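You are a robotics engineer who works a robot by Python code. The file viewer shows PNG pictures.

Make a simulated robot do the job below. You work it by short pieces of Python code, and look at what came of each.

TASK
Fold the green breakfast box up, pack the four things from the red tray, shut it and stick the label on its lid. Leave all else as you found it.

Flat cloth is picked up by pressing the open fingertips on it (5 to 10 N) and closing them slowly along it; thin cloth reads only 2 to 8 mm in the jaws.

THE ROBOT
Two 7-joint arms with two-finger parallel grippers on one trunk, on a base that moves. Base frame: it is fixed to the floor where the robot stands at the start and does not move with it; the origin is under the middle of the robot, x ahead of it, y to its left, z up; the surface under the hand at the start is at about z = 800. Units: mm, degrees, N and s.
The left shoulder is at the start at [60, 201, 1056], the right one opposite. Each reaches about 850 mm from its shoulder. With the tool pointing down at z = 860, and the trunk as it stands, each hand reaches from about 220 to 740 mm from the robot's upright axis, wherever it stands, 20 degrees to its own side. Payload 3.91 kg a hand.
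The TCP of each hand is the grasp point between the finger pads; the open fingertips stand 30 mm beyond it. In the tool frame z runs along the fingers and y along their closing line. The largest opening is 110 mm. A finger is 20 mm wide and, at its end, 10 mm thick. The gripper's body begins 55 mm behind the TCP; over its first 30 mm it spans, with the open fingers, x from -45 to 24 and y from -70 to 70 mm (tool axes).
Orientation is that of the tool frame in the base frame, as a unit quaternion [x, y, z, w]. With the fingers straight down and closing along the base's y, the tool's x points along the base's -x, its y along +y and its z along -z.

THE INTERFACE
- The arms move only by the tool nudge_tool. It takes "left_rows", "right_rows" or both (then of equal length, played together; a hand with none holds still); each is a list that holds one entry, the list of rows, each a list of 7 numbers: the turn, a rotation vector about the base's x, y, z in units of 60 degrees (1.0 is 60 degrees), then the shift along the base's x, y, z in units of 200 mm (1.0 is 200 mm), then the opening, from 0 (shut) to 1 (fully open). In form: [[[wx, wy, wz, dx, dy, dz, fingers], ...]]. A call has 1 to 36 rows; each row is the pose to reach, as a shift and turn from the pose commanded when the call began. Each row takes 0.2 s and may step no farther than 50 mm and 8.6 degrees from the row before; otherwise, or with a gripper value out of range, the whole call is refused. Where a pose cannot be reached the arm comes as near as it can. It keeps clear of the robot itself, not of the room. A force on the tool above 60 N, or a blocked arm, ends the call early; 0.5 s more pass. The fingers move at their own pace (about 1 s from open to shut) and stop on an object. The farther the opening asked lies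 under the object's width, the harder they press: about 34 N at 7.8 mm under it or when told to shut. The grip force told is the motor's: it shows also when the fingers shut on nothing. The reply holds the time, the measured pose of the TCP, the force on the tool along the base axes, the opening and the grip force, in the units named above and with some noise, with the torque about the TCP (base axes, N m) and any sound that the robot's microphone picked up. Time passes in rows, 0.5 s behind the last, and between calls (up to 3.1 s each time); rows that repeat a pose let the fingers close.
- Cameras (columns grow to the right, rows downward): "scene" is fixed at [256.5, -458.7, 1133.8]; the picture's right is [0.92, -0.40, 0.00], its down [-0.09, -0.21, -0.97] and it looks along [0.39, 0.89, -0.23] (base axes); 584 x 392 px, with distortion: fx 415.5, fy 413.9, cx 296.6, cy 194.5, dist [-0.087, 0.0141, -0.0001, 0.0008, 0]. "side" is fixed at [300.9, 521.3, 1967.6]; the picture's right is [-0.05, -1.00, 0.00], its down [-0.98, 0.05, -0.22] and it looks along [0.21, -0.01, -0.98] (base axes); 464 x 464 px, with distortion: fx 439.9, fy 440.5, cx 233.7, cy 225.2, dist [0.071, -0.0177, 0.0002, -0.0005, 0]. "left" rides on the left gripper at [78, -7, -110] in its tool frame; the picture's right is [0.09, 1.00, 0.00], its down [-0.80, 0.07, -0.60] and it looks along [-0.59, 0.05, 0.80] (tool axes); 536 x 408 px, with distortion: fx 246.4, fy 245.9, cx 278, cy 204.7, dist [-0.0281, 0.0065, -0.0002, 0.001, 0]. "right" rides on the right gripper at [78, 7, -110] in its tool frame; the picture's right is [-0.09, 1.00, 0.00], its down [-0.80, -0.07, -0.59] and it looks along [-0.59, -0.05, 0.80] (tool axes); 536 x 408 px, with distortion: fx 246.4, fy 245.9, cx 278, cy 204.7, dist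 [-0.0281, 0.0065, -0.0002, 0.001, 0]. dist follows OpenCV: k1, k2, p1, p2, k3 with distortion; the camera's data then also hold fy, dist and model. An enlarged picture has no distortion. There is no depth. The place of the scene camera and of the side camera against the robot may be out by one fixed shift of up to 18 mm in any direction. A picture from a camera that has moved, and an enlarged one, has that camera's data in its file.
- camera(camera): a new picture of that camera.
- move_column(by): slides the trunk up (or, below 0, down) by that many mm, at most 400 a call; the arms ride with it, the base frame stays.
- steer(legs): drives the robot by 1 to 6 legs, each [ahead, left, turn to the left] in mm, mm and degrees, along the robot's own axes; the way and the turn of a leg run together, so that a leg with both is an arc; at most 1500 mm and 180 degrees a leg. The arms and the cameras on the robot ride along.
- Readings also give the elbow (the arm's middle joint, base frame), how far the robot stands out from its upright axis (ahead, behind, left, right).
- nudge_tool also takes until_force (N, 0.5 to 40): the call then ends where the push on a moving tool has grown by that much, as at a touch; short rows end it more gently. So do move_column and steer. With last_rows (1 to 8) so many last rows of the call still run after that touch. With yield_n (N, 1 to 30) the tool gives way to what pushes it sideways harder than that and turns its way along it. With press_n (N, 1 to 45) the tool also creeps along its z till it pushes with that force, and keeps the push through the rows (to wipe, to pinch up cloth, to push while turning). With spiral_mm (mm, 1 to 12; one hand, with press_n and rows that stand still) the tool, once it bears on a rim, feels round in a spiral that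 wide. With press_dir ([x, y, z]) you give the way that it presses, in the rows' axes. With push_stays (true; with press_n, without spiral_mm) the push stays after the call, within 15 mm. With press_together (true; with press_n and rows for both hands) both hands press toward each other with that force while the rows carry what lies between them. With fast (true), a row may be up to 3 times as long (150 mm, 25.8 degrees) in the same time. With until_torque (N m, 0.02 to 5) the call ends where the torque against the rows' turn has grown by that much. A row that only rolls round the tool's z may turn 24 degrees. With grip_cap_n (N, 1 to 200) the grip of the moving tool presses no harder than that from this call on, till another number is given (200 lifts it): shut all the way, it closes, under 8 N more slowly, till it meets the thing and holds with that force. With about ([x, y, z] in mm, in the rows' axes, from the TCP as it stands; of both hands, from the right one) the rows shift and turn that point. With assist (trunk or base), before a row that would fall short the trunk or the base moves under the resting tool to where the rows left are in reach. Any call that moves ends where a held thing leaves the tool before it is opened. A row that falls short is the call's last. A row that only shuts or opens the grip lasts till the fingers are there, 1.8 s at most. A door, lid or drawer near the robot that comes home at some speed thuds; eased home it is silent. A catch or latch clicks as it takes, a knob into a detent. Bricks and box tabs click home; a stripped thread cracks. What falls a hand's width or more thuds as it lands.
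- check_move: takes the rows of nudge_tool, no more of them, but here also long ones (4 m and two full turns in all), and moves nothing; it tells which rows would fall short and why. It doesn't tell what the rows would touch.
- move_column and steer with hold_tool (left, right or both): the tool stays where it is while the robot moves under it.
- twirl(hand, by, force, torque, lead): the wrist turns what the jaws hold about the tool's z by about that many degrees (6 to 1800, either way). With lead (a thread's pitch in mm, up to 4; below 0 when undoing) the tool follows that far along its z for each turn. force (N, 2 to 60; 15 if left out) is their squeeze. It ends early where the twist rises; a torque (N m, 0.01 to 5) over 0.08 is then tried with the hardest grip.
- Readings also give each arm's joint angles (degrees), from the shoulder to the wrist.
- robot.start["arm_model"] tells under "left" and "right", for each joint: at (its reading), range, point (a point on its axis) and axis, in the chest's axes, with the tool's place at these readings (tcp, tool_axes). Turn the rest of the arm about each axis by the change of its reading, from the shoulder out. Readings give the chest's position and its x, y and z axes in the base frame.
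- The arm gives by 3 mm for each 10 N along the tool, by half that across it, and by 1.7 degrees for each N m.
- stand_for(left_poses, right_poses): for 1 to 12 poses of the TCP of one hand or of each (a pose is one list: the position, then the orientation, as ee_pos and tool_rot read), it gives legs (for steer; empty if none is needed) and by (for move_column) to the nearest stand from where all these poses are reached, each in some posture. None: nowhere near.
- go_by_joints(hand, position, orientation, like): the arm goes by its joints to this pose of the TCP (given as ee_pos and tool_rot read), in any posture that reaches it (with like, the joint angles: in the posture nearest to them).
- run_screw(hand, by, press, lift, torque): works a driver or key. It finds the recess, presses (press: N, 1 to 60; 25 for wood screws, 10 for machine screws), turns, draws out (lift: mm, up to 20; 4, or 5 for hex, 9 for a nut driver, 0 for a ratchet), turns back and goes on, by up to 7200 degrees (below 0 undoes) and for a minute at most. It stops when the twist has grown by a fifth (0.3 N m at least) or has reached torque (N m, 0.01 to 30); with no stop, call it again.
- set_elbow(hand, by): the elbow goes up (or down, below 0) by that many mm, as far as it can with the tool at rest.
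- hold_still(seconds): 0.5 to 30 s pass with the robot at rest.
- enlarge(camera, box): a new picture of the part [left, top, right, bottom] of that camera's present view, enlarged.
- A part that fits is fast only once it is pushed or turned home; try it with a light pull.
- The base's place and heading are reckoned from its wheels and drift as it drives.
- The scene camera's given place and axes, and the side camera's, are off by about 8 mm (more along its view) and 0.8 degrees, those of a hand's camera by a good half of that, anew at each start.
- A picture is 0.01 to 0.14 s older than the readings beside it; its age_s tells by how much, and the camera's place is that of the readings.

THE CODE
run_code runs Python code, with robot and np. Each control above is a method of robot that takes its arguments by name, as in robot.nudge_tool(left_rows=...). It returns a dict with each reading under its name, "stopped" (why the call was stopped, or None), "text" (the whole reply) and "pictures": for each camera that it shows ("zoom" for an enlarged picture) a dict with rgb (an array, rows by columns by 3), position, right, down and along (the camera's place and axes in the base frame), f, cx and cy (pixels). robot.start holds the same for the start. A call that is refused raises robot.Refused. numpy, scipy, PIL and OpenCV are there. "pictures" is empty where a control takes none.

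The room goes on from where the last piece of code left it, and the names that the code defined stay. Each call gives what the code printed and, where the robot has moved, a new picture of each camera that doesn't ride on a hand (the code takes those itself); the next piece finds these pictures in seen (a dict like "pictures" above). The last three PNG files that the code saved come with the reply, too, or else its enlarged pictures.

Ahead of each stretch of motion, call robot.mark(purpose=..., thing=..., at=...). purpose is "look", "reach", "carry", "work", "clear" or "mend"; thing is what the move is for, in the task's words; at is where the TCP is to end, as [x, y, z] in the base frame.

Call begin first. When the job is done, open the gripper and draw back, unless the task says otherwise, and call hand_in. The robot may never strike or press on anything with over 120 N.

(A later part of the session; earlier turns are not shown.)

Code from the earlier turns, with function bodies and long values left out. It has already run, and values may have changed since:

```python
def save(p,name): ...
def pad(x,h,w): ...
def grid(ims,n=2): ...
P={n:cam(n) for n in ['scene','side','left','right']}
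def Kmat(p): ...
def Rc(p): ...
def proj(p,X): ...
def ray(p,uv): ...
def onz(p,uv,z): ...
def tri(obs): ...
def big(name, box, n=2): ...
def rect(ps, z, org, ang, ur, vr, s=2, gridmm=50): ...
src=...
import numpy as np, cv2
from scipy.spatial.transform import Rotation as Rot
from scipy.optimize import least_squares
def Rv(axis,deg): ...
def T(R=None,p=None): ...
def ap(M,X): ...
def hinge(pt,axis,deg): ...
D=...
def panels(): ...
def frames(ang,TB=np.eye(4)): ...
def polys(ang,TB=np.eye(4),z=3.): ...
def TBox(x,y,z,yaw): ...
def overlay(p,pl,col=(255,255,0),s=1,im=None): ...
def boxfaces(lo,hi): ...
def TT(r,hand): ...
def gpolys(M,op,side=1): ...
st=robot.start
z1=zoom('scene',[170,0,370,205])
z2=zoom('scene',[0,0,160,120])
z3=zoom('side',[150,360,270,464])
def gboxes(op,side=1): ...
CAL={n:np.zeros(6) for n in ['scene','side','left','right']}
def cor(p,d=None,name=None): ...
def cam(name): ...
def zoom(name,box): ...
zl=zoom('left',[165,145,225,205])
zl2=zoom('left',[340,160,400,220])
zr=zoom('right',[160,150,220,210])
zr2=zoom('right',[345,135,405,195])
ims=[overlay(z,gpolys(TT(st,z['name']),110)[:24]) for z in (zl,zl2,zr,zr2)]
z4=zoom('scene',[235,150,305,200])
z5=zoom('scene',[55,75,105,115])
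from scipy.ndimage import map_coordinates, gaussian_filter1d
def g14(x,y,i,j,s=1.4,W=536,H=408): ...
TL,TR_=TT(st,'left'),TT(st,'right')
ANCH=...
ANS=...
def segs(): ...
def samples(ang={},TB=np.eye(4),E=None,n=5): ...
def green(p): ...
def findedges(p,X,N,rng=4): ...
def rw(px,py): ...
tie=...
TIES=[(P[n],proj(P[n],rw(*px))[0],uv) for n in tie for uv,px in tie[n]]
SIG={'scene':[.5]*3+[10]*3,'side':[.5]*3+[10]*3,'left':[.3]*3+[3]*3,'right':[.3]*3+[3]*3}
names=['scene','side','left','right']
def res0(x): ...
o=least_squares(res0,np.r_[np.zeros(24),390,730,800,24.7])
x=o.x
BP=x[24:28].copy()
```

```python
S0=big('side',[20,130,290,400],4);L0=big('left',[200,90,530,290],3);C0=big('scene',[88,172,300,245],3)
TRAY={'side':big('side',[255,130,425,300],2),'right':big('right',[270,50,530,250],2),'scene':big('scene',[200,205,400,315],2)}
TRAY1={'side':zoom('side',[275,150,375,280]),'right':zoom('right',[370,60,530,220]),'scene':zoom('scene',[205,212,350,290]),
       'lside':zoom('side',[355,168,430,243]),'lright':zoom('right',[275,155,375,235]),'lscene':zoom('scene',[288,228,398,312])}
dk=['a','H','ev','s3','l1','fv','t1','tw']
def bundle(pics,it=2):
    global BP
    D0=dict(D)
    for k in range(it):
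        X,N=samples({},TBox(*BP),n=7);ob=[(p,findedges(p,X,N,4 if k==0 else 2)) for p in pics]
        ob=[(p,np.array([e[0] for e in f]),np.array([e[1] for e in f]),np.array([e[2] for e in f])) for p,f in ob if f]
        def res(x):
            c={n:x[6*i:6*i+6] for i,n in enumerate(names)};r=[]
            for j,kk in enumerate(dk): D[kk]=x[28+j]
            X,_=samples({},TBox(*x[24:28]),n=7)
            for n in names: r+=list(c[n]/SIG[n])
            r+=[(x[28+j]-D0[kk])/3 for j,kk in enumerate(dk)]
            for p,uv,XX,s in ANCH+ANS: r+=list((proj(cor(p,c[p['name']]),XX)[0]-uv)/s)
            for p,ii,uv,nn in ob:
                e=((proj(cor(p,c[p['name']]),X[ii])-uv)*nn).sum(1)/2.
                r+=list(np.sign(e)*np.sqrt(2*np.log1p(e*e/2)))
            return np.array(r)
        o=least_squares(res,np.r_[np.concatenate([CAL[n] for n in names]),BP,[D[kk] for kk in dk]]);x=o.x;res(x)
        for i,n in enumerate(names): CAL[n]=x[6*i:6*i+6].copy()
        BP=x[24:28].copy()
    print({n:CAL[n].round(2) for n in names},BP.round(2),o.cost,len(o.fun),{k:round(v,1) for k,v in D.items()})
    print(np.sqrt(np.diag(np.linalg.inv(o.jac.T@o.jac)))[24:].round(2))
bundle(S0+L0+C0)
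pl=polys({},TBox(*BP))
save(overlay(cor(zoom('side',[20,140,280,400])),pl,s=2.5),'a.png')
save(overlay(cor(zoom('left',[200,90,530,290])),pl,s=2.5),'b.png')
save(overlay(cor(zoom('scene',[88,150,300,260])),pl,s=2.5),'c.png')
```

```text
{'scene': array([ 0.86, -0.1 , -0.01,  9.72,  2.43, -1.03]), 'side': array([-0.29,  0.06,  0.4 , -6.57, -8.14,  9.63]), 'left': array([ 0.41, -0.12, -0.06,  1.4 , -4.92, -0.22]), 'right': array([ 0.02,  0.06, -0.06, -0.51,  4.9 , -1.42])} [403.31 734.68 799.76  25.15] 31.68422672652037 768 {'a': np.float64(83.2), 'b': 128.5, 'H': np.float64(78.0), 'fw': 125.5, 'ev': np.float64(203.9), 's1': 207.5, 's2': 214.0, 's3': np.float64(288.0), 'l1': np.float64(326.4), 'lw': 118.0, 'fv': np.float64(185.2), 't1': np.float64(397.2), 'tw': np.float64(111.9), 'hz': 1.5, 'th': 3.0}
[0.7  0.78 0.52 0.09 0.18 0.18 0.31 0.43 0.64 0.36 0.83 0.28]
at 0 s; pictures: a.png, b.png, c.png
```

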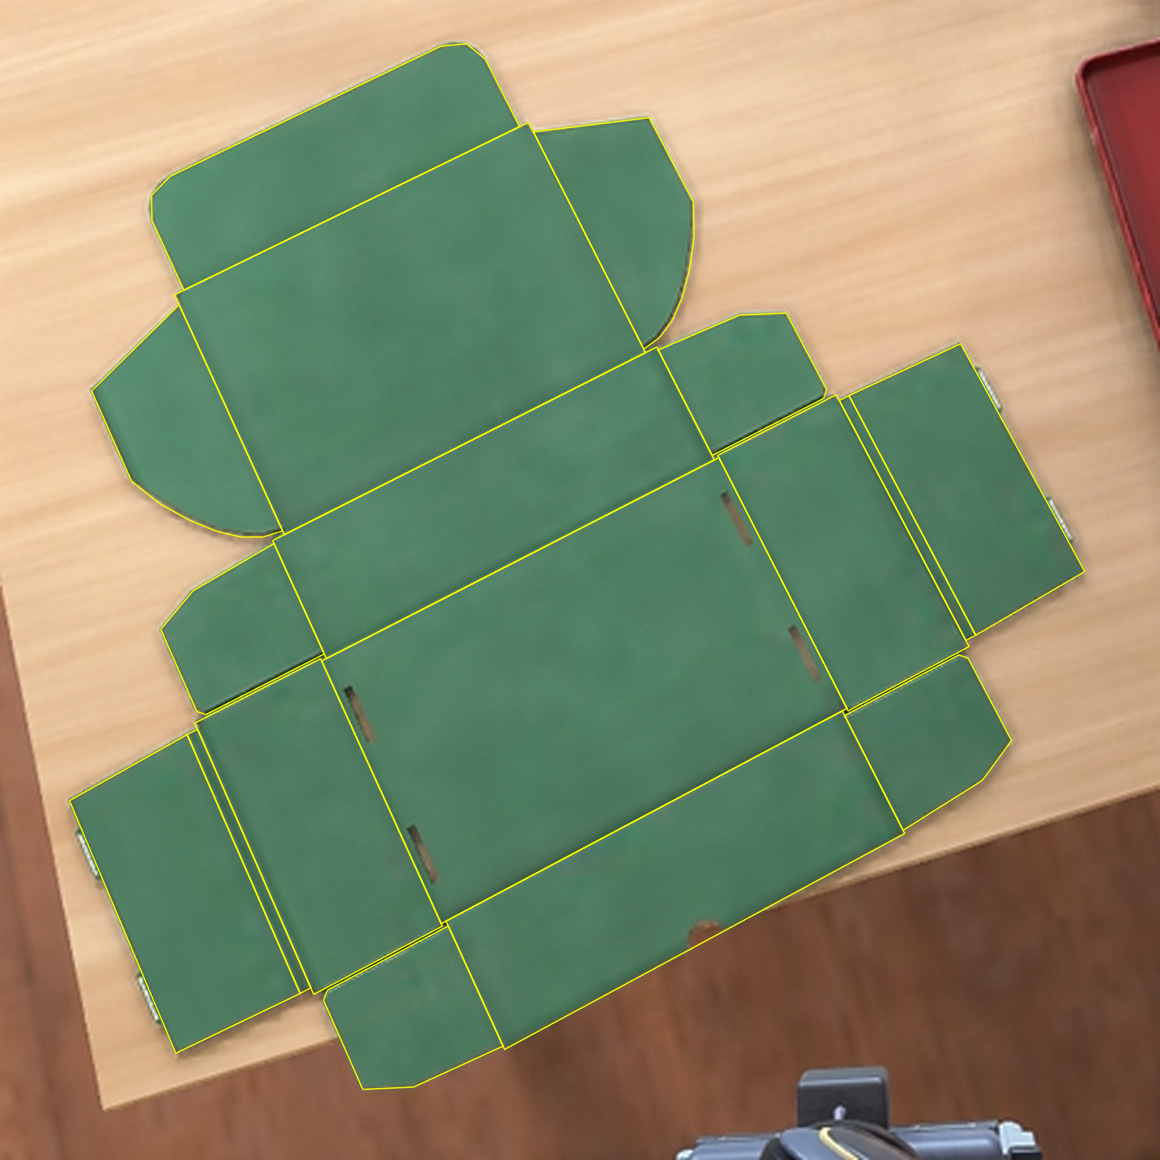

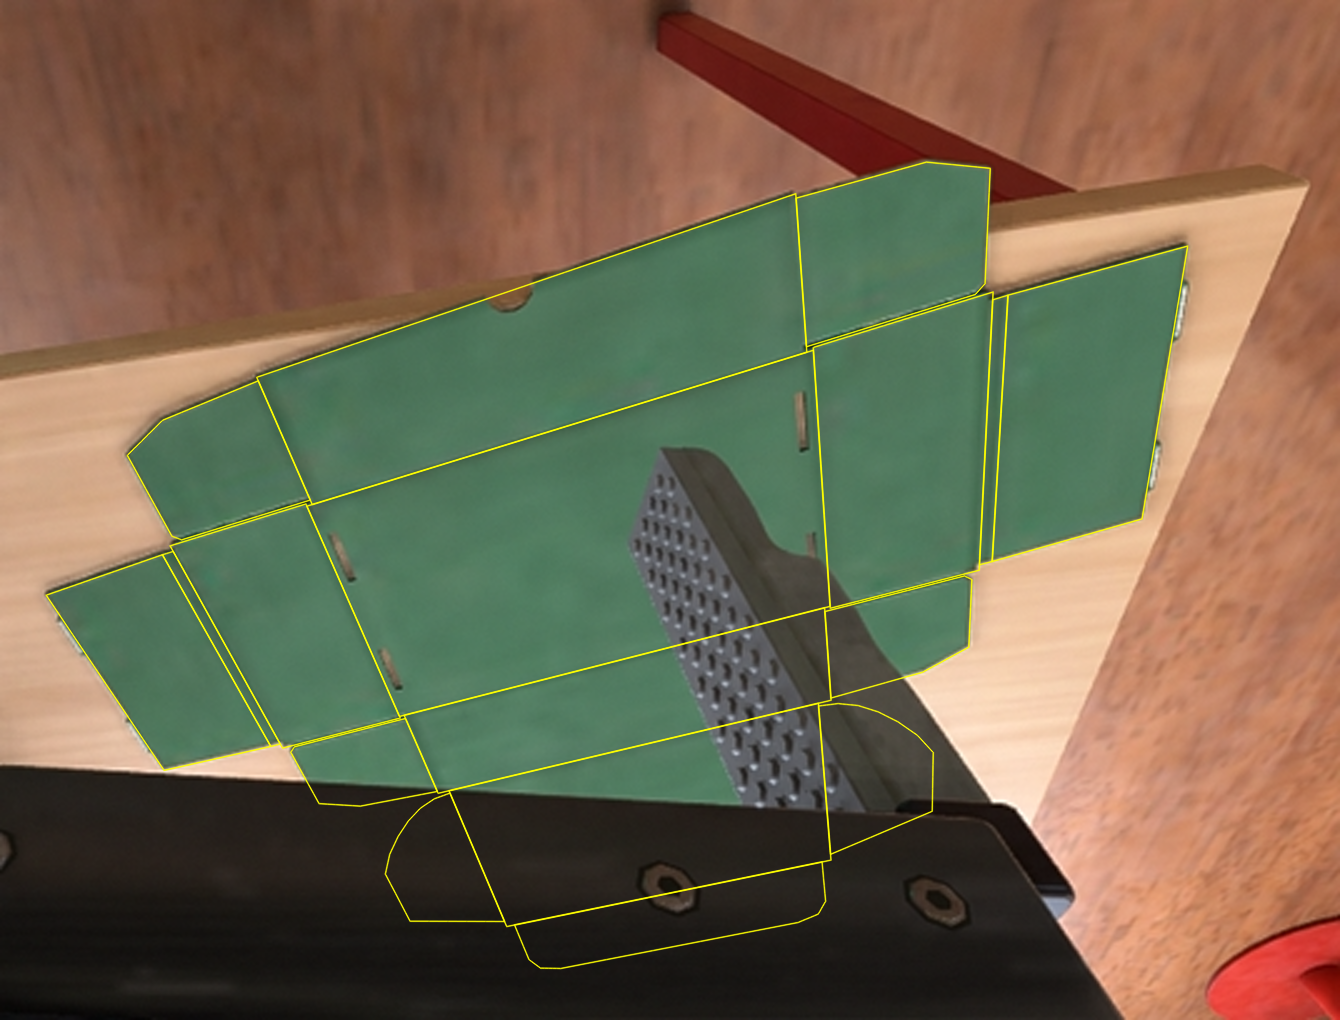

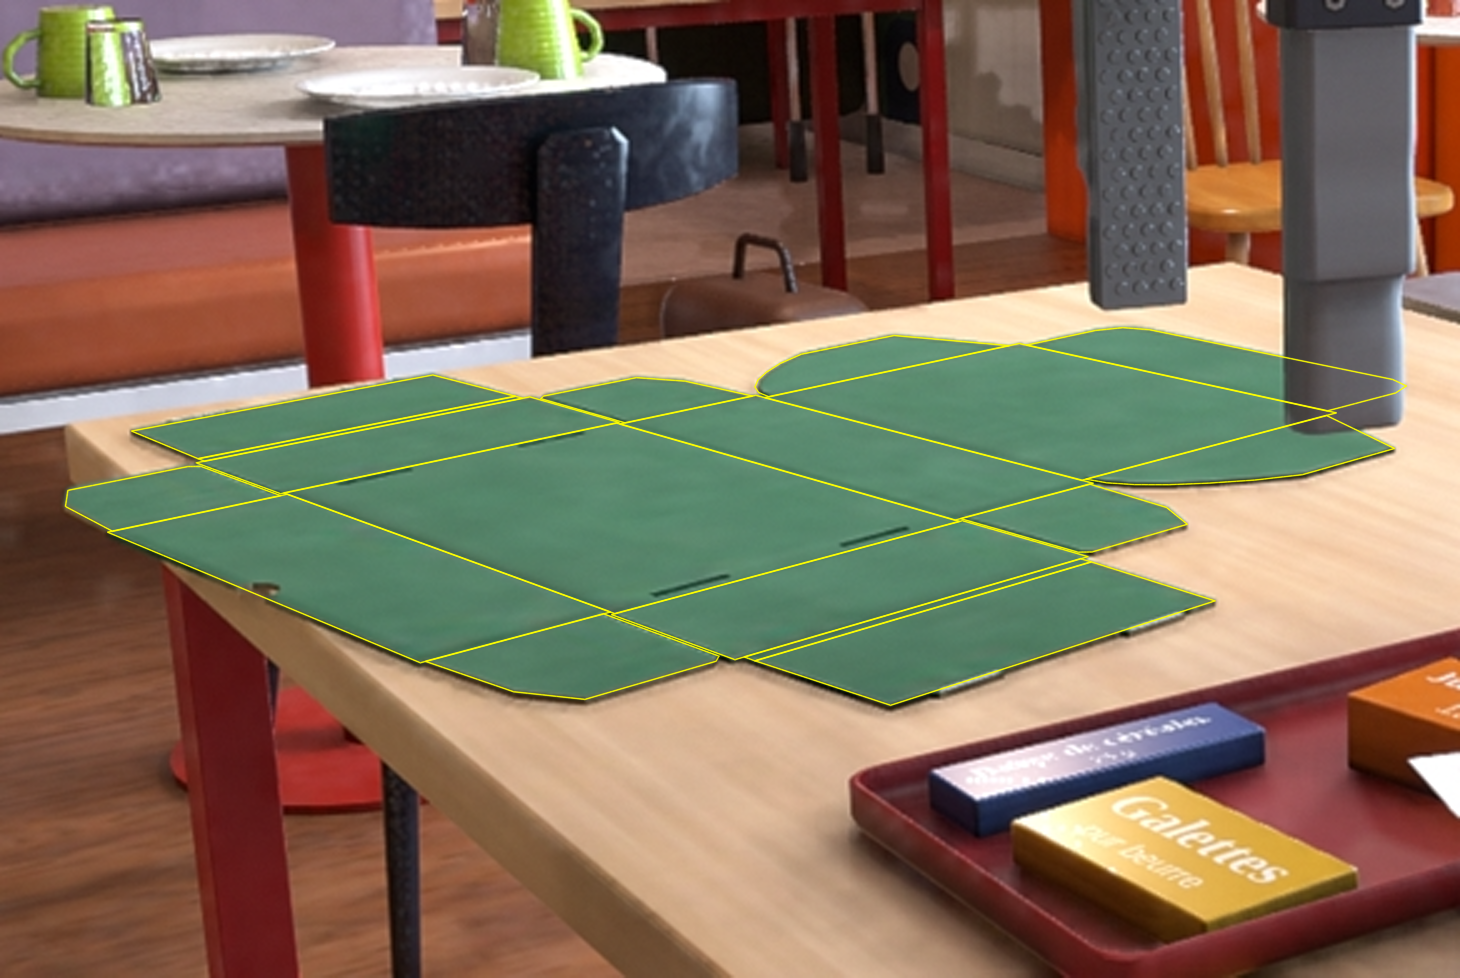

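```python
D.update(b=127.6,fw=124.6,s1=206.0,s2=212.5,lw=117.2)
AM=robot.start['arm_model']
def fk(hand,q):
    m=AM[hand];M=np.eye(4);pts=[];axs=[]
    for i in range(7):
        pts.append(ap(M,m['point'][i]));axs.append(M[:3,:3]@np.array(m['axis'][i]))
        M=M@hinge(m['point'][i],m['axis'][i],q[i]-m['at'][i])
    U,S_,Vt=np.linalg.svd(np.array(m['tool_axes']).T)
    return M@T(U@Vt,m['tcp']),np.array(pts),np.array(axs)
def ik(hand,Mc,q0,it=80):
    lo,hi=np.array(AM[hand]['range']).T;q=np.array(q0,float);mid=(lo+hi)/2
    for k in range(it):
        M,pts,axs=fk(hand,q)
        e=np.r_[(Mc[:3,3]-M[:3,3])/200,Rot.from_matrix(Mc[:3,:3]@M[:3,:3].T).as_rotvec()]
        if np.linalg.norm(e)<1e-3: break
        J=np.vstack([np.cross(axs,M[:3,3]-pts).T/200,axs.T])
        w=np.clip(1-((q-mid)/((hi-lo)/2))**8,.02,1)
        Jp=(w[:,None]*J.T)@np.linalg.inv(J@(w[:,None]*J.T)+1e-3*np.eye(6))
        dq=np.degrees(Jp@e);dq*=min(1,12/np.abs(dq).max());q=np.clip(q+dq,lo+1,hi-1)
    return q,np.linalg.norm(e[:3])*200,np.degrees(np.linalg.norm(e[3:])),pts
def ori(z,y=None,x=None):
    z=np.array(z,float);z/=np.linalg.norm(z)
    if y is not None:
        y=np.array(y,float);y=y-z*(y@z);y/=np.linalg.norm(y);x=np.cross(y,z)
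    else:
        x=np.array(x,float);x=x-z*(x@z);x/=np.linalg.norm(x);y=np.cross(z,x)
    return np.c_[x,y,z]
def lean(az,tilt):
    # tool z when the hand leans by tilt toward azimuth az (box frame: 0 far, 90 left, 180 near, 270 right)
    a,t=np.radians(az),np.radians(tilt);return np.array([-np.cos(a)*np.sin(t),-np.sin(a)*np.sin(t),-np.cos(t)])
def at(R,p,loc=(0,0,30)): return T(R,np.array(p,float)-R@np.array(loc,float))
KEY={'left':{
'front0':at(ori(lean(180,20),x=(0,1,0)),(-160,90,-8),(0,-55,30)),
'front1':at(ori(lean(180,20),x=(0,1,0)),(-55,90,55),(0,-55,30)),
'backE':at(ori(lean(0,4),x=(0,1,0)),(160,153,0),(0,55,30)),
'backE2':at(ori(lean(180,20),x=(0,1,0)),(120,153,66),(0,55,30)),
'strad':at(ori(lean(90,70),y=(1,0,0)),(88,110,70),(0,55,30)),
'strad2':at(ori(lean(90,70),y=(-1,0,0)),(88,110,70),(0,-55,30)),
'behind':at(ori(lean(60,40),x=(0,1,0)),(95,110,60)),
'side0':at(ori(lean(90,5),x=(-1,0,0)),(0,290,0),(0,55,30)),
'side1':at(ori(lean(90,20),x=(-1,0,0)),(0,135,150),(0,55,30)),
'side2':at(ori(lean(90,0),x=(-1,0,0)),(0,125,15))},
'right':{'hold':at(ori(lean(260,40),x=(0,-1,0)),(-5,-85,3)),'hold2':at(ori(lean(260,40),x=(0,1,0)),(-5,-85,3))}}
for dist in (450,480,510):
    C=T(None,(dist,0,800-1056));print(dist)
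    for h in KEY:
        for n,M in KEY[h].items():
            q,ep,er,pts=ik(h,C@M,AM[h]['at'],200);print('  ',h,n,q.round(0),round(ep,1),round(er,1),'elbow',pts[3].round(0),'wrist',pts[5].round(0))
```

```text
450
   left front0 [  -1.   46.   26.  138. -109.   45.   34.] 0.0 0.0 elbow [301. 275. 224.] wrist [261.  90. -24.]
   left front1 [ -3.  36.  21. 119. -76.  38.  -7.] 0.1 0.0 elbow [259. 282. 260.] wrist [366.  90.  39.]
   left backE [  2.  58.  11.  75. -35.  58. -63.] 0.0 0.0 elbow [346. 272. 163.] wrist [572. 153. -18.]
   left backE2 [ -1.  40.   8. 108. -66.  29. -29.] 0.1 0.0 elbow [277. 284. 245.] wrist [438. 153.  12.]
   left strad [  20.   54.   -1.   91.   51.   69. -145.] 0.0 0.0 elbow [315. 355. 157.] wrist [ 483.  331. -106.]
   left strad2 [21. 54.  1. 91. 50. 68. 36.] 0.0 0.0 elbow [313. 361. 154.] wrist [ 483.  331. -106.]
   left behind [  9.  62.   9.  60.   6.  79. -85.] 0.0 0.0 elbow [353. 298. 134.] wrist [621. 241. -16.]
   left side0 [  9.  40.   1. 105. -27.  36.  14.] 0.1 0.0 elbow [273. 321. 232.] wrist [450. 256. -17.]
   left side1 [  4.  28.  20. 101. -11.  53.  21.] 0.0 0.0 elbow [216. 312. 278.] wrist [450. 164. 134.]
   left side2 [ -2.  46.  11. 105. -43.  42.  45.] 0.0 0.0 elbow [301. 273. 224.] wrist [450. 125.  -6.]
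   right hold [ 44.  60.  47. 111. -47.  26. -67.] 0.0 0.0 elbow [ 268. -453.   90.] wrist [ 419. -234.  -73.]
   right hold2 [ 20.  48.  15. 111.  27.  21.  50.] 0.0 0.0 elbow [ 294. -362.  183.] wrist [ 419. -234.  -73.]
480
   left front0 [  -3.   45.   21.  133. -105.   40.   27.] 0.0 0.0 elbow [296. 269. 231.] wrist [291.  90. -24.]
   left front1 [ -4.  39.  19. 113. -72.  38. -14.] 0.0 0.0 elbow [269. 278. 253.] wrist [396.  90.  39.]
   left backE [  2.  63.  12.  66. -34.  63. -66.] 0.0 0.0 elbow [358. 264. 143.] wrist [602. 153. -18.]
   left backE2 [ -0.  43.   9. 101. -61.  31. -35.] 0.0 0.0 elbow [290. 283. 233.] wrist [468. 153.  12.]
   left strad [  20.   57.    1.   84.   50.   70. -140.] 0.0 0.0 elbow [325. 353. 142.] wrist [ 513.  331. -106.]
   left strad2 [20. 57.  1. 84. 50. 70. 40.] 0.0 0.0 elbow [325. 353. 142.] wrist [ 513.  331. -106.]
   left behind [  8.  67.  10.  48.   5.  85. -84.] 0.0 0.0 elbow [368. 286. 108.] wrist [651. 241. -16.]
   left side0 [  9.  43.   1.  98. -25.  39.  12.] 0.1 0.0 elbow [287. 317. 220.] wrist [480. 256. -17.]
   left side1 [  3.  32.  18.  94. -12.  56.  20.] 0.0 0.0 elbow [237. 306. 268.] wrist [480. 164. 134.]
   left side2 [ -2.  49.  10.  98. -40.  45.  40.] 0.0 0.0 elbow [312. 269. 214.] wrist [480. 125.  -6.]
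   right hold [ 42.  62.  47. 105. -44.  30. -70.] 0.0 0.0 elbow [ 279. -446.   81.] wrist [ 449. -234.  -73.]
   right hold2 [ 17.  50.  12. 105.  26.  25.  53.] 0.0 0.0 elbow [ 305. -350.  179.] wrist [ 449. -234.  -73.]
510
   left front0 [  -5.   45.   17.  128. -101.   36.   20.] 0.0 0.0 elbow [295. 262. 234.] wrist [321.  90. -24.]
   left front1 [ -4.  41.  18. 107. -68.  39. -20.] 0.0 0.0 elbow [281. 274. 245.] wrist [426.  90.  39.]
   left backE [  2.  67.  12.  56. -33.  67. -70.] 0.0 0.0 elbow [370. 253. 121.] wrist [632. 153. -18.]
   left backE2 [  0.  46.  10.  94. -57.  33. -41.] 0.0 0.0 elbow [303. 282. 219.] wrist [498. 153.  12.]
   left strad [  20.   60.    2.   76.   48.   72. -135.] 0.0 0.0 elbow [335. 350. 126.] wrist [ 543.  331. -106.]
   left strad2 [19. 60.  1. 76. 49. 73. 44.] 0.0 0.0 elbow [336. 345. 128.] wrist [ 543.  331. -106.]
   left behind [  7.  75.  10.  33.   4.  93. -82.] 0.0 0.0 elbow [382. 267.  72.] wrist [681. 241. -16.]
   left side0 [  8.  46.   1.  91. -23.  43.  10.] 0.0 0.0 elbow [301. 312. 208.] wrist [510. 256. -17.]
   left side1 [  2.  36.  17.  87. -12.  59.  19.] 0.0 0.0 elbow [257. 299. 256.] wrist [510. 164. 134.]
   left side2 [ -2.  51.  10.  91. -38.  48.  36.] 0.0 0.0 elbow [323. 263. 202.] wrist [510. 125.  -6.]
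   right hold [ 40.  64.  47.  98. -41.  33. -74.] 0.1 0.0 elbow [ 292. -437.   73.] wrist [ 479. -234.  -73.]
   right hold2 [15. 52. 10. 98. 25. 29. 55.] 0.0 0.0 elbow [ 316. -338.  172.] wrist [ 479. -234.  -73.]
at 0 s; pictures: none, as the robot has not moved
```

```python
def show(r,keys=('ee_pos','wrist_force','opening','finger_force')):
    print('t',r['time_s'],'stopped:',r['stopped'])
    for h in ('left','right'): print(' ',h,[r[h+'_'+k] for k in keys])
def arc(r,tx,ty,th):
    x,y,h=r['robot x, y, heading'];d=Rv((0,0,1),-h)[:2,:2]@np.array([tx-x,ty-y]);t=np.radians(th-h)
    V=np.eye(2) if abs(t)<1e-4 else np.array([[np.sin(t),np.cos(t)-1],[1-np.cos(t),np.sin(t)]])/t
    a=np.linalg.solve(V,d);return [float(a[0]),float(a[1]),float(th-h)]
tx,ty=BP[0]-478*np.cos(np.radians(BP[3])),BP[1]-478*np.sin(np.radians(BP[3]))
leg=arc(st,tx,ty,BP[3]);print(tx,ty,leg)
robot.mark(purpose='reach',thing='green breakfast box',at=[355,765,1038])
r=robot.steer(legs=[leg]);print(r['text'])
```

```text
-29.372226041224508 531.5249815727731 [86.82569637069369, 529.3904213856097, 24.851109650978625]
time_s: 3.2
left_ee_pos: [-100.1, 1121.9, 1132.8]
left_tool_rot: [-0.212, 0.977, 0.0, 0.0]
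left_wrist_force: [-0.3, -0.4, 0.7]
left_ft_torque: [0.01, 0.02, 0.01]
left_opening: 109.8
left_finger_force: 0.0
left_joint angles: [36.4, -6.5, -23.7, 85.8, -12.5, 82.6, -60.6]
left_elbow: [-128.7, 811.9, 1377.8]
right_ee_pos: [354.0, 757.7, 1038.2]
right_tool_rot: [-0.211, 0.977, 0.0, 0.0]
right_wrist_force: [0.5, 0.1, 0.1]
right_ft_torque: [0.02, -0.01, -0.03]
right_opening: 109.9
right_finger_force: 0.0
right_joint angles: [-34.8, 40.5, 4.7, 81.7, -19.6, 71.8, 47.2]
right_elbow: [259.1, 475.2, 1339.6]
trunk travel left (down, up): [-500.0, 90.0]
robot x, y, heading: [-34.4, 534.3, 24.7]
stands out: [496.0, 287.0, 636.0, 297.0]
chest position: [-29.6, 532.1, 1056.0]
chest axes: [[0.9098, 0.4151, -0.0011], [-0.4151, 0.9098, -0.0006], [0.0008, 0.001, 1.0]]
at 3 s; pictures: scene, side
```

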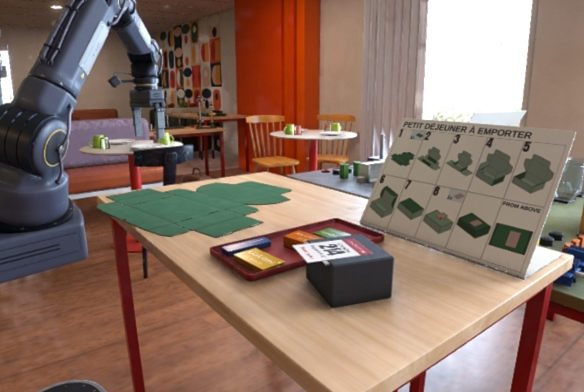

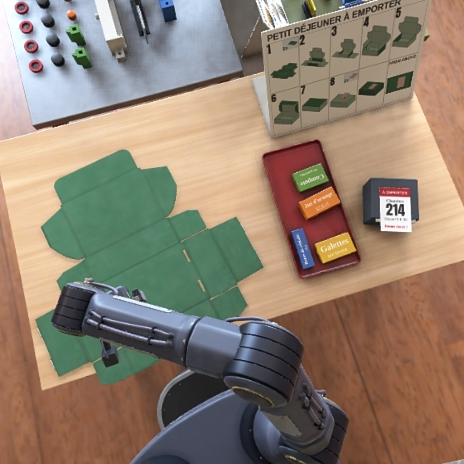

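```python
R1=r
pL,pR=cam('left'),cam('right')
save(grid([overlay(cor(pL),pl,s=1.4),overlay(cor(pR),pl,s=1.4)]),'a.png')
z6=zoom('scene',[110,70,190,150]);save(overlay(cor(z6),gpolys(TT(r,'right'),110,-1),s=2),'b.png')
```

```text
at 3 s; pictures: a.png, b.png
```

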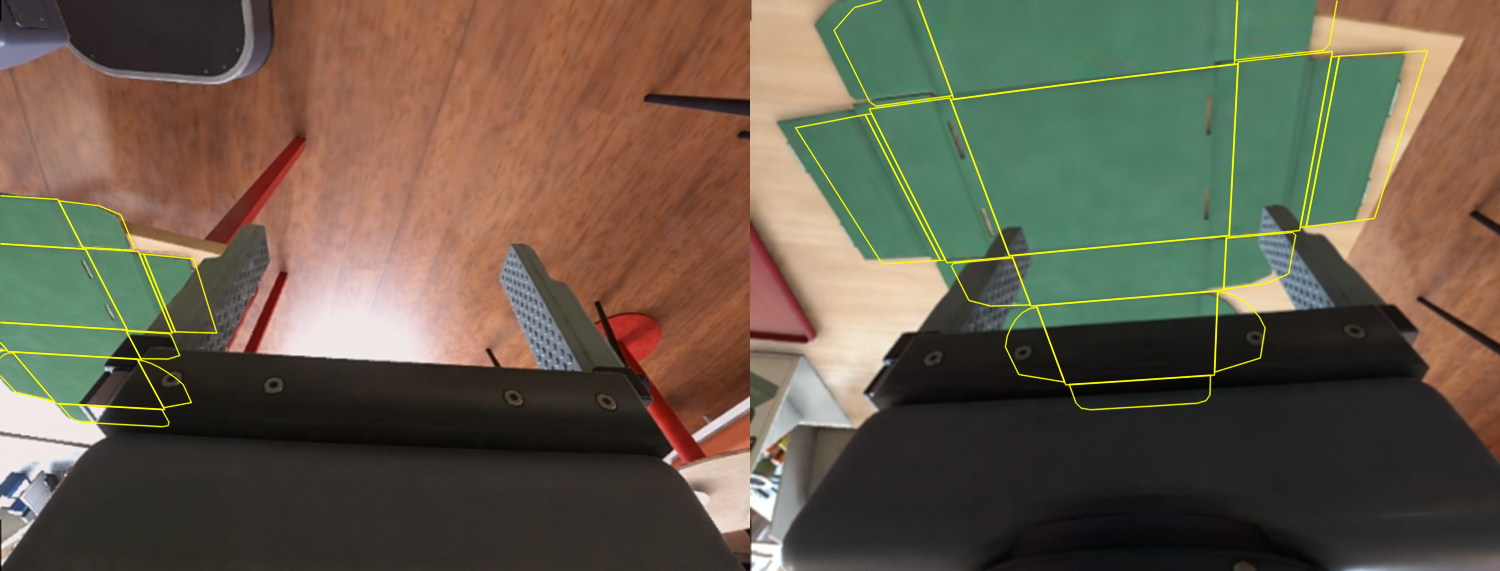

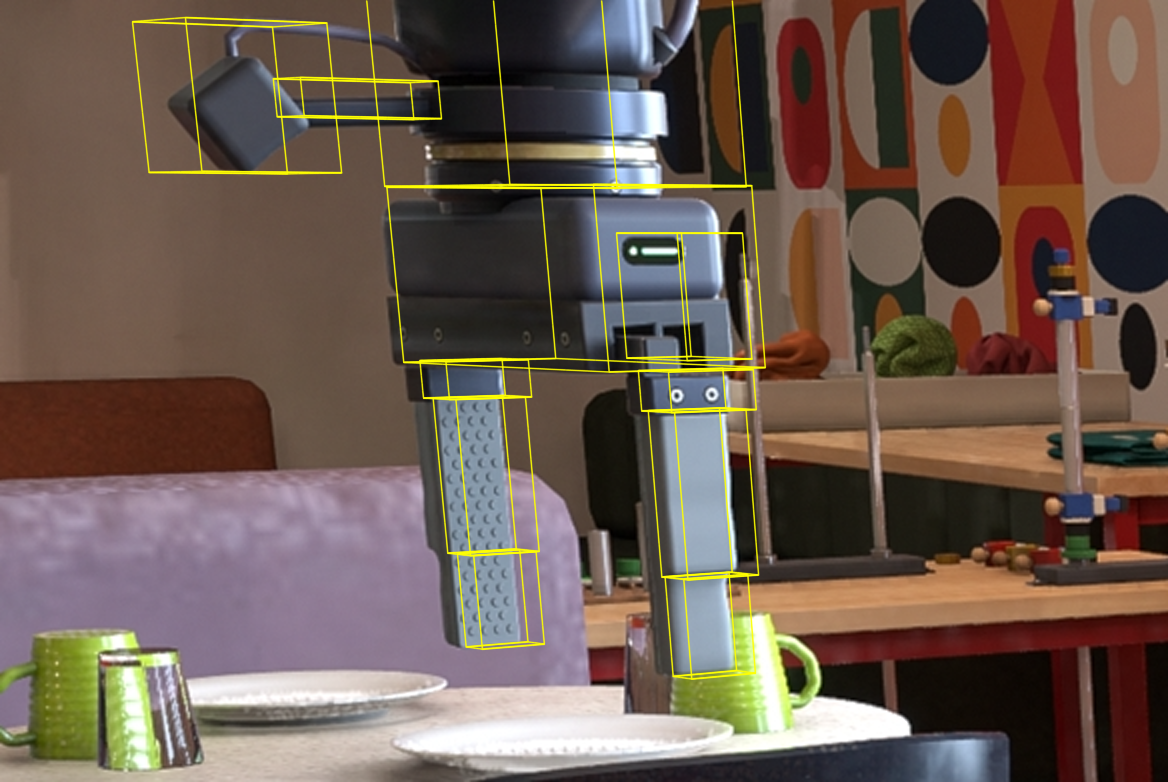

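```python
EP=1;DRIFT={0:np.zeros(3),1:np.array([0.,15,0])}
def DM(e=None,d=None):
    if d is None: d=DRIFT[EP if e is None else e]
    c=np.array([400.,730,0]);R=Rv((0,0,1),d[2]);return T(R,c-R@c+[d[0],d[1],0])
def cor(p,d=None,dr=None):
    if d is None: d=CAL[p['name']]
    q=dict(p);R0=Rc(p);R=Rot.from_rotvec(np.radians(d[:3])).as_matrix()@R0;pos=p['position']+R0.T@d[3:]
    if p['name'] in('left','right'):
        M=DM(p.get('ep',0),dr if p.get('ep',0)==EP else None);pos=ap(M,pos);R=R@M[:3,:3].T
    q['position']=pos;q['right'],q['down'],q['along']=R;return q
def cam(name):
    p=robot.camera(camera=name)['pictures'][name];p['name']=name;p['ep']=EP;return p
def zoom(name,box):
    p=robot.enlarge(camera=name,box=[float(b) for b in box])['pictures']['zoom'];p['name']=name;p['ep']=EP;return p
def TW(r,hand): return DM()@TT(r,hand)
pR['ep']=pL['ep']=1
ties=[((-78,-288),(779-750.4,122)),((-78,288),(1402-750.4,55)),((-143.7,-204),(815-750.4,21))]
o=least_squares(lambda d:np.concatenate([proj(cor(pR,dr=d),ap(TBox(*BP),[*m,3]))[0]-g14(*px,0,0) for m,px in ties]),[0,15,0]);DRIFT[1]=o.x;print(o.x,o.fun.round(1))
R1z=big('right',[10,0,490,240],3);L1z=big('left',[0,130,150,310],2)
PICS=S0+L0+C0+R1z+L1z
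def bundle(pics,it=2,rng0=4):
    global BP
    D0=dict(D)
    for k in range(it):
        X,N=samples({},TBox(*BP),n=7);ob=[(p,findedges(p,X,N,rng0 if k==0 else 2)) for p in pics]
        ob=[(p,np.array([e[0] for e in f]),np.array([e[1] for e in f]),np.array([e[2] for e in f])) for p,f in ob if f]
        grp={}
        for p,*_ in ob:
            if p['name'] in('left','right'): p['g']=grp.setdefault((p['name'],tuple(np.round(p['position']/15))),len(grp))
        nb=28+len(dk)+3
        def res(x,per=False):
            c={n:x[6*i:6*i+6] for i,n in enumerate(names)};r=[];dr=x[nb-3:nb];J=x[nb:].reshape(-1,6)
            for j,kk in enumerate(dk): D[kk]=x[28+j]
            X,_=samples({},TBox(*x[24:28]),n=7)
            for n in names: r+=list(c[n]/SIG[n])
            r+=[(x[28+j]-D0[kk])/3 for j,kk in enumerate(dk)]+list((J/np.array([.06]*3+[.4]*3)).ravel())+[(x[26]-ZT[0])/ZT[1]]
            for p,uv,XX,s in ANCH+ANS: r+=list((proj(cor(p,c[p['name']]),XX)[0]-uv)/s)
            for p,ii,uv,nn in ob:
                d=c[p['name']]+(J[p['g']] if 'g' in p else 0)
                e=((proj(cor(p,d,dr),X[ii])-uv)*nn).sum(1)/2.
                if per: print(p['name'],len(e),np.abs(e*2).mean().round(2),end='; ')
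                r+=list(np.sign(e)*np.sqrt(2*np.log1p(e*e/2)))
            return np.array(r)
        o=least_squares(res,np.r_[np.concatenate([CAL[n] for n in names]),BP,[D[kk] for kk in dk],DRIFT[EP],np.zeros(6*len(grp))]);x=o.x;res(x,k==it-1)
        for i,n in enumerate(names): CAL[n]=x[6*i:6*i+6].copy()
        BP=x[24:28].copy();DRIFT[EP]=x[nb-3:nb].copy()
    print();print({n:CAL[n].round(2) for n in names},BP.round(2),DRIFT[EP].round(2),o.cost,len(o.fun),{k:round(float(v),1) for k,v in D.items()})
    print('box in reported frame',ap(np.linalg.inv(DM()),BP[:3]).round(1),BP[3]-DRIFT[EP][2])
ZT=(800,3)
bundle(PICS,3,6)
pl=polys({},TBox(*BP))
save(grid([overlay(cor(pL),pl,s=1.4),overlay(cor(pR),pl,s=1.4)]),'a.png')
save(overlay(cor(z6),gpolys(TW(r,'right'),110,-1),s=2),'b.png')
```

```text
[-5.8269206  16.16878238  1.00073499] [-2.7 -0.5  3.6  1.  -1.2  2.4]
side 7 0.13; side 15 0.15; side 10 0.11; side 18 0.25; side 24 0.2; side 21 0.08; side 32 0.16; side 1 0.13; side 30 0.22; side 21 0.18; side 25 0.27; side 8 0.21; left 11 0.15; left 12 0.7; left 35 0.34; left 39 0.3; left 36 0.27; left 26 0.39; left 12 0.32; scene 46 0.31; scene 34 0.17; scene 28 0.36; scene 70 0.42; scene 24 0.32; scene 51 0.43; scene 23 0.67; scene 28 0.45; scene 26 0.24; right 32 0.28; right 24 0.15; right 24 0.12; right 20 0.14; right 23 0.15; right 28 0.17; left 21 0.77; left 16 0.67; left 8 0.33; left 1 1.11; 
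{'scene': array([ 0.89, -0.18, -0.02,  9.09,  2.67, -3.51]), 'side': array([-0.3 ,  0.04,  0.35, -6.12, -8.14,  9.28]), 'left': array([ 0.38,  0.07, -0.1 ,  1.95, -4.81, -0.19]), 'right': array([ 0.03, -0.14, -0.06, -1.12,  5.04, -2.1 ])} [403.74 734.34 799.    25.1 ] [-4.74 14.62  0.75] 44.339864559677494 985 {'a': 83.3, 'b': 127.6, 'H': 78.0, 'fw': 124.6, 'ev': 204.1, 's1': 206.0, 's2': 212.5, 's3': 288.2, 'l1': 326.8, 'lw': 117.2, 'fv': 185.4, 't1': 397.6, 'tw': 112.0, 'hz': 1.5, 'th': 3.0}
box in reported frame [408.3 719.6 799. ] 24.349815999788607
at 3 s; pictures: a.png, b.png
```

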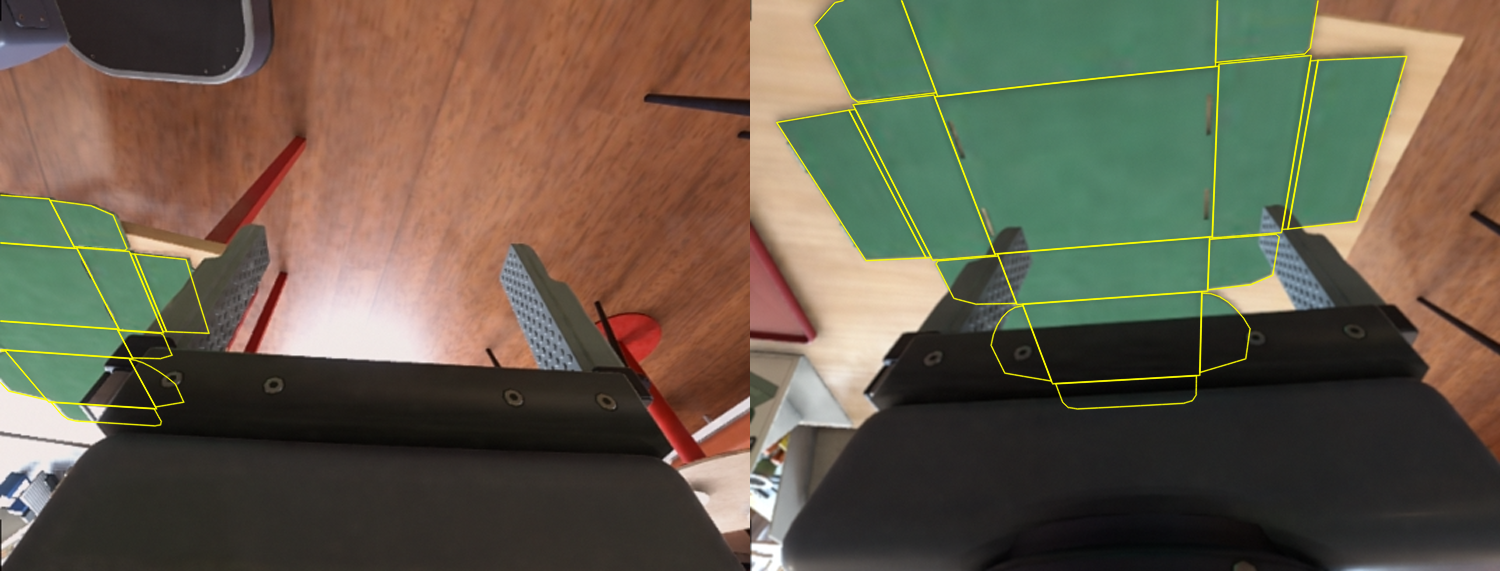

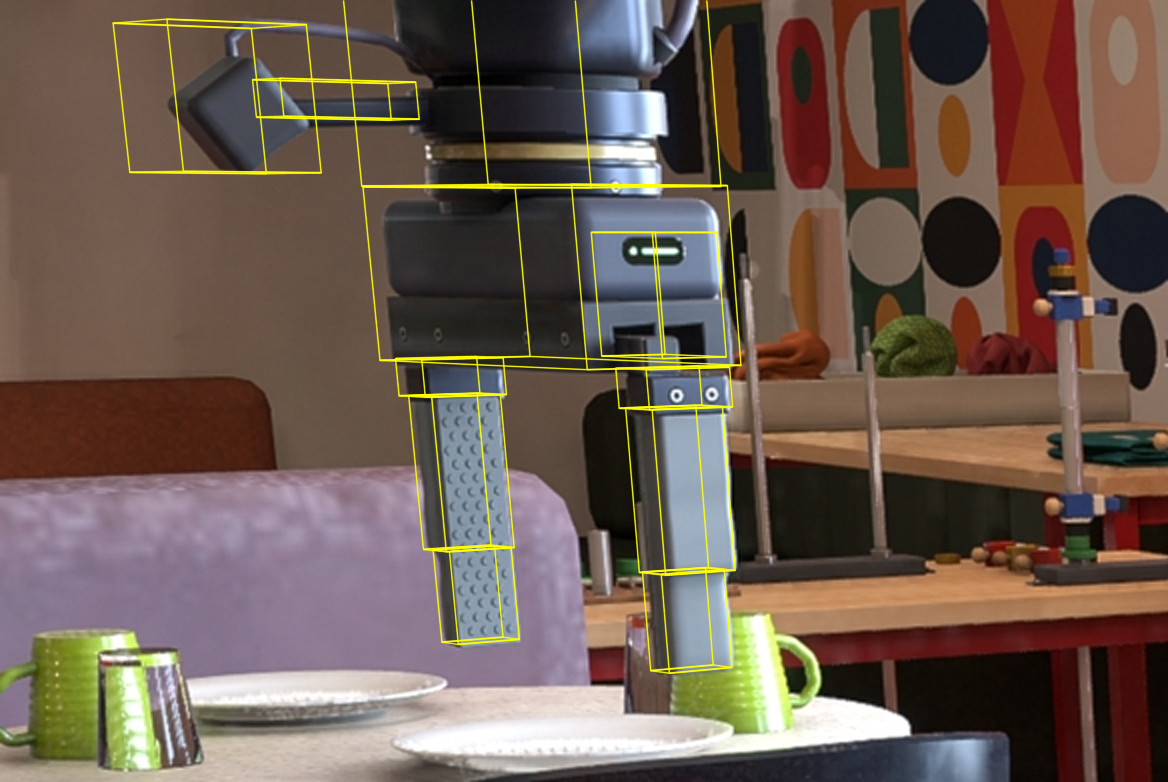

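```python
from scipy.spatial.transform import Slerp
from scipy.interpolate import PchipInterpolator
LAST=R1
def TB(): return TBox(*BP)
def B2R(): return np.linalg.inv(DM())@TB()
def pose(hand,r=None): return np.linalg.inv(B2R())@TT(r or LAST,hand)
CMD={h:TT(LAST,h) for h in('left','right')};OP={'left':110.,'right':110.}
def cmdpose(hand): return np.linalg.inv(B2R())@CMD[hand]
def sync(*hs):
    for h in hs: CMD[h]=TT(LAST,h)
def dense(way,smooth=True,n=400):
    Pp=np.array([m[:3,3] for m,o in way]);Rr=Rot.from_matrix([m[:3,:3] for m,o in way]);O=np.array([o for m,o in way],float)
    d=np.linalg.norm(np.diff(Pp,axis=0),axis=1)+(Rr[1:]*Rr[:-1].inv()).magnitude()*57.3*2+np.abs(np.diff(O))*.1+1e-3
    s=np.r_[0,np.cumsum(d)];t=np.linspace(0,s[-1],n)
    p=PchipInterpolator(s,Pp)(t) if smooth and len(way)>2 else np.stack([np.interp(t,s,Pp[:,i]) for i in range(3)],1)
    return p,Slerp(s,Rr)(t),np.interp(t,s,O)
def cost(dn,step,deg):
    p,R,o=dn
    c=np.maximum.reduce([np.linalg.norm(np.diff(p,axis=0),axis=1)/step,(R[1:]*R[:-1].inv()).magnitude()*57.296/deg,np.abs(np.diff(o))/22])+1e-9
    return np.r_[0,np.cumsum(c)]
def plan(left=None,right=None,step=35,deg=7,smooth=True,ease=True,n=None):
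    W={h:w for h,w in(('left',left),('right',right)) if w};dn={};cs={}
    for h,w in W.items():
        way=[(cmdpose(h),OP[h])]
        for x in w: way.append(x if isinstance(x,tuple) else (x,way[-1][1]))
        dn[h]=dense(way,smooth,1500);cs[h]=cost(dn[h],step,deg)
    c=max(v[-1] for v in cs.values());N0=max(1,int(np.ceil(c)))
    inc=np.ones(N0)
    if ease and N0>=3: inc=np.r_[.5,np.ones(N0-1),.5]
    if n: inc=np.ones(n)
    f=np.cumsum(inc)/inc.sum();out={}
    for h in W:
        idx=np.clip(np.searchsorted(cs[h],f*cs[h][-1]-1e-9),0,1499);idx[-1]=1499;p,R,o=dn[h]
        out[h]=[(T(R[i].as_matrix(),p[i]),float(o[i])) for i in idx]
    return out
def torows(h,seq):
    rows=[];M0=CMD[h]
    for M,o in seq:
        Mr=B2R()@M
        rows.append([float(v) for v in (*(Rot.from_matrix(Mr[:3,:3]@M0[:3,:3].T).as_rotvec()*57.29578/60),*((Mr[:3,3]-M0[:3,3])/200),np.clip(o/110,0,1))])
    return [rows]
def chk(pln):
    n=len(next(iter(pln.values())))
    return robot.check_move(**{h+'_rows':[torows(h,s)[0][:36]] for h,s in pln.items()})['text']
def run(pln,hold=0,quiet=False,**kw):
    global LAST
    pln={h:s+[s[-1]]*hold for h,s in pln.items()};n=len(next(iter(pln.values())))
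    for i in range(0,n,36):
        part={h:s[i:i+36] for h,s in pln.items()}
        r=robot.nudge_tool(**{h+'_rows':torows(h,s) for h,s in part.items()},**kw);LAST=r
        for h,s in part.items():
            if r['stopped'] or 'press_n' in kw or 'yield_n' in kw: CMD[h]=TT(r,h)
            else: CMD[h]=B2R()@s[-1][0]
            OP[h]=s[-1][1]
        if r['stopped']: break
    if not quiet: rep(r,pln)
    return r
def rep(r=None,pln=None):
    r=r or LAST;Rb=B2R()[:3,:3]
    print('t',r['time_s'],'stopped:',r['stopped'])
    for h in('left','right'):
        M=pose(h,r);e=''
        if pln and h in pln:
            Mt=pln[h][-1][0];e='err %s %.1fdeg'%((M[:3,3]-Mt[:3,3]).round(1),Rot.from_matrix(M[:3,:3]@Mt[:3,:3].T).magnitude()*57.3)
        print(' ',h,'tcp',M[:3,3].round(1),'F',(Rb.T@np.array(r[h+'_wrist_force'])).round(2),'Tq',(Rb.T@np.array(r[h+'_ft_torque'])).round(2),'op',r[h+'_opening'],'grip',r[h+'_finger_force'],e)
    known=('time_s','left_','right_','trunk','robot x','stands','chest')
    for l in r['text'].split('\n'):
        if not l.startswith(known): print('  #',l)
def mark(purpose,thing,M):
    robot.mark(purpose=purpose,thing=thing,at=[float(round(v,1)) for v in (B2R()@M)[:3,3]])
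PART=['f+tip','f+mid','f+mnt','f-tip','f-mid','f-mnt','body','addon','flange','wrist','arm','cam']
_pp={}
def panelpts(n):
    if n not in _pp:
        poly=np.array(panels()[n][3],np.float32);lo,hi=poly.min(0),poly.max(0)
        g=[(u,v) for u in np.arange(lo[0],hi[0],5) for v in np.arange(lo[1],hi[1],5) if cv2.pointPolygonTest(poly,(float(u),float(v)),False)>0]
        for i in range(len(poly)):
            a,b=poly[i],poly[(i+1)%len(poly)];g+=list(np.linspace(a,b,int(np.linalg.norm(b-a)/1.5)+2))
        g=np.array(g);_pp[n]=np.vstack([np.c_[g,np.zeros(len(g))],np.c_[g,np.full(len(g),3.)]])
    return _pp[n]
def sdist(X,M,op,side):
    Y=ap(np.linalg.inv(M),X);out=[]
    for lo,hi in gboxes(op,side):
        q=np.maximum(np.array(lo)-Y,Y-np.array(hi));out.append((np.linalg.norm(np.maximum(q,0),axis=1)+np.minimum(q.max(1),0)).min())
    return np.array(out)
def gpts(M,op,side):
    X=[]
    for lo,hi in gboxes(op,side):
        g=np.stack(np.meshgrid(*[np.linspace(a,b,max(2,int((b-a)/10)+1)) for a,b in zip(lo,hi)]),-1).reshape(-1,3);X.append(g)
    return ap(M,np.vstack(X))
def clear(h,M,op,ang,other=None,thr=8):
    side=1 if h=='left' else -1;F=frames(ang);o=[]
    for n in F:
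        d=sdist(ap(F[n],panelpts(n)),M,op,side)
        for i in np.where(d<thr)[0]: o.append('%s/%s %.1f'%(n,PART[i],d[i]))
    z=gpts(M,op,side)[:,2].min()
    if z<thr: o.append('table %.1f'%z)
    if other is not None:
        d=sdist(gpts(other[0],other[1],-side),M,op,side)
        if d.min()<30: o.append('other/%s %.1f'%(PART[d.argmin()],d.min()))
    return o
def up(M,dz,du=0,dv=0): return T(None,(du,dv,dz))@M
HOLD=at(ori(lean(270,18),x=(0,-1,0)),(0,-78,3),(10,0,30))
RF=ori(lean(180,20),x=(0,1,0))
def frontpose(th,v=95):
    Fm=frames({'F':th})['F'];k=D['a']+D['H']
    if th<=70: return at(RF,ap(Fm,[-k+.7,v,0]),(0,-55,18))
    return at(RF,ap(Fm,[-k+12,v,0]),(0,-55,30))
FR0=up(frontpose(0),0,-5)
pln=plan(left=[up(FR0,120,0,60),up(FR0,45,-14)],right=[(up(HOLD,14),80)],step=42,deg=7.5)
print(len(pln['left']));print(chk(pln))
for (a,oa),(b,ob) in list(zip(pln['left'],pln['right']))[::2]: print(a[:3,3].round(0),b[:3,3].round(0),clear('left',a,oa,{},(b,ob)),clear('right',b,ob,{}))
for th in (0,30,60,70,90,110,125): print(th,clear('left',frontpose(th),110,{'F':th},(HOLD,80)),clear('right',HOLD,80,{'F':th}))
```

```text
16
every row is in reach
[-283.  561.  334.] [-33.  53. 233.] [] []
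[-230.  498.  326.] [-28.  35. 207.] [] []
[-187.  430.  308.] [-24.  17. 182.] [] []
[-156.  362.  281.] [-19.  -1. 157.] [] []
[-135.  295.  247.] [-15. -19. 131.] [] []
[-124.  227.  205.] [-10. -37. 106.] [] []
[-120.  160.  159.] [ -6. -55.  80.] [] []
[-130.  107.   97.] [ -1. -73.  55.] [] []
0 ['F/f-tip -0.7', 'table -14.7'] ['base/f+tip 0.1', 'base/f-tip 0.1', 'table 3.0']
30 ['F/f-tip -0.4'] ['base/f+tip 0.1', 'base/f-tip 0.1', 'table 3.0']
60 ['F/f-tip -0.1'] ['base/f+tip 0.1', 'base/f-tip 0.1', 'table 3.0']
70 ['F/f-tip -0.0'] ['base/f+tip 0.1', 'base/f-tip 0.1', 'table 3.0']
90 ['F/f-tip 0.7'] ['base/f+tip 0.1', 'base/f-tip 0.1', 'table 3.0']
110 ['F/f-tip 1.3'] ['base/f+tip 0.1', 'base/f-tip 0.1', 'F/f+mid 1.2', 'F/f+mnt -0.8', 'F/body 4.2', 'table 3.0']
125 ['F/f-tip 1.6'] ['base/f+tip 0.1', 'base/f-tip 0.1', 'F/f+tip 6.4', 'F/f+mid -6.0', 'F/f+mnt 6.2', 'table 3.0']
at 3 s; pictures: scene, side
```

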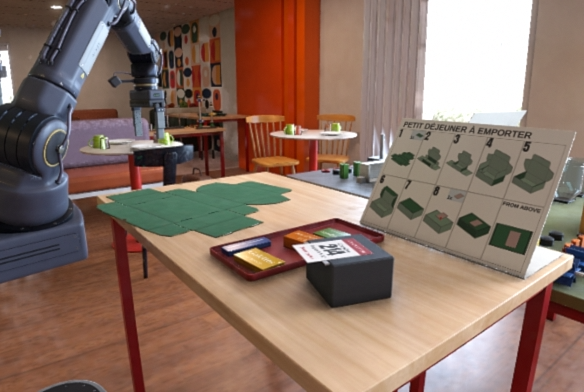

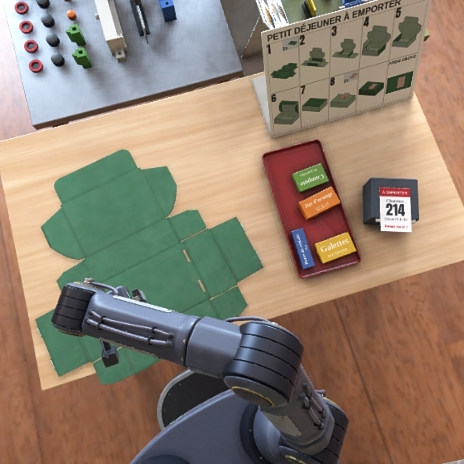

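```python
HOLD=at(ori(lean(270,18),x=(0,-1,0)),(14,-78,3),(10,0,30))
pln=plan(left=[up(FR0,120,0,60),up(FR0,40,-13)],right=[(up(HOLD,10),70)],step=42,deg=7.5)
mark('reach','green breakfast box',pln['left'][-1][0])
r=run(pln)
pL,pR=cam('left'),cam('right');pl=polys({},TB())
save(grid([overlay(cor(pL),pl,s=1.4),overlay(cor(pR),pl,s=1.4)]),'a.png')
print(r['left_joint angles'],r['right_joint angles'],r['chest position'])
```

```text
t 7.7 stopped: None
  left tcp [-133.5   93.6   74.7] F [ 0.32 -0.26  0.  ] Tq [-0.01  0.03 -0.01] op 109.8 grip 0.1 err [-0.5 -1.4 -1. ] 0.2deg
  right tcp [ 11.7 -77.8  44.5] F [ 0.13  1.26 -0.5 ] Tq [-0.01 -0.02  0.01] op 70.3 grip 0.1 err [-2.3 -0.  -0.1] 0.4deg
  # left joints allow a turn about the tool's z of: [190.0, -150.0]
  # right joints allow a turn about the tool's z of: [300.0, -130.0]
[-14.6, 35.5, 15.4, 136.6, -93.3, 35.0, 23.2] [13.0, 51.7, 26.0, 97.0, -35.7, 40.2, -57.1] [-28.7, 532.4, 1056.6]
at 8 s; pictures: scene, side, a.png
```

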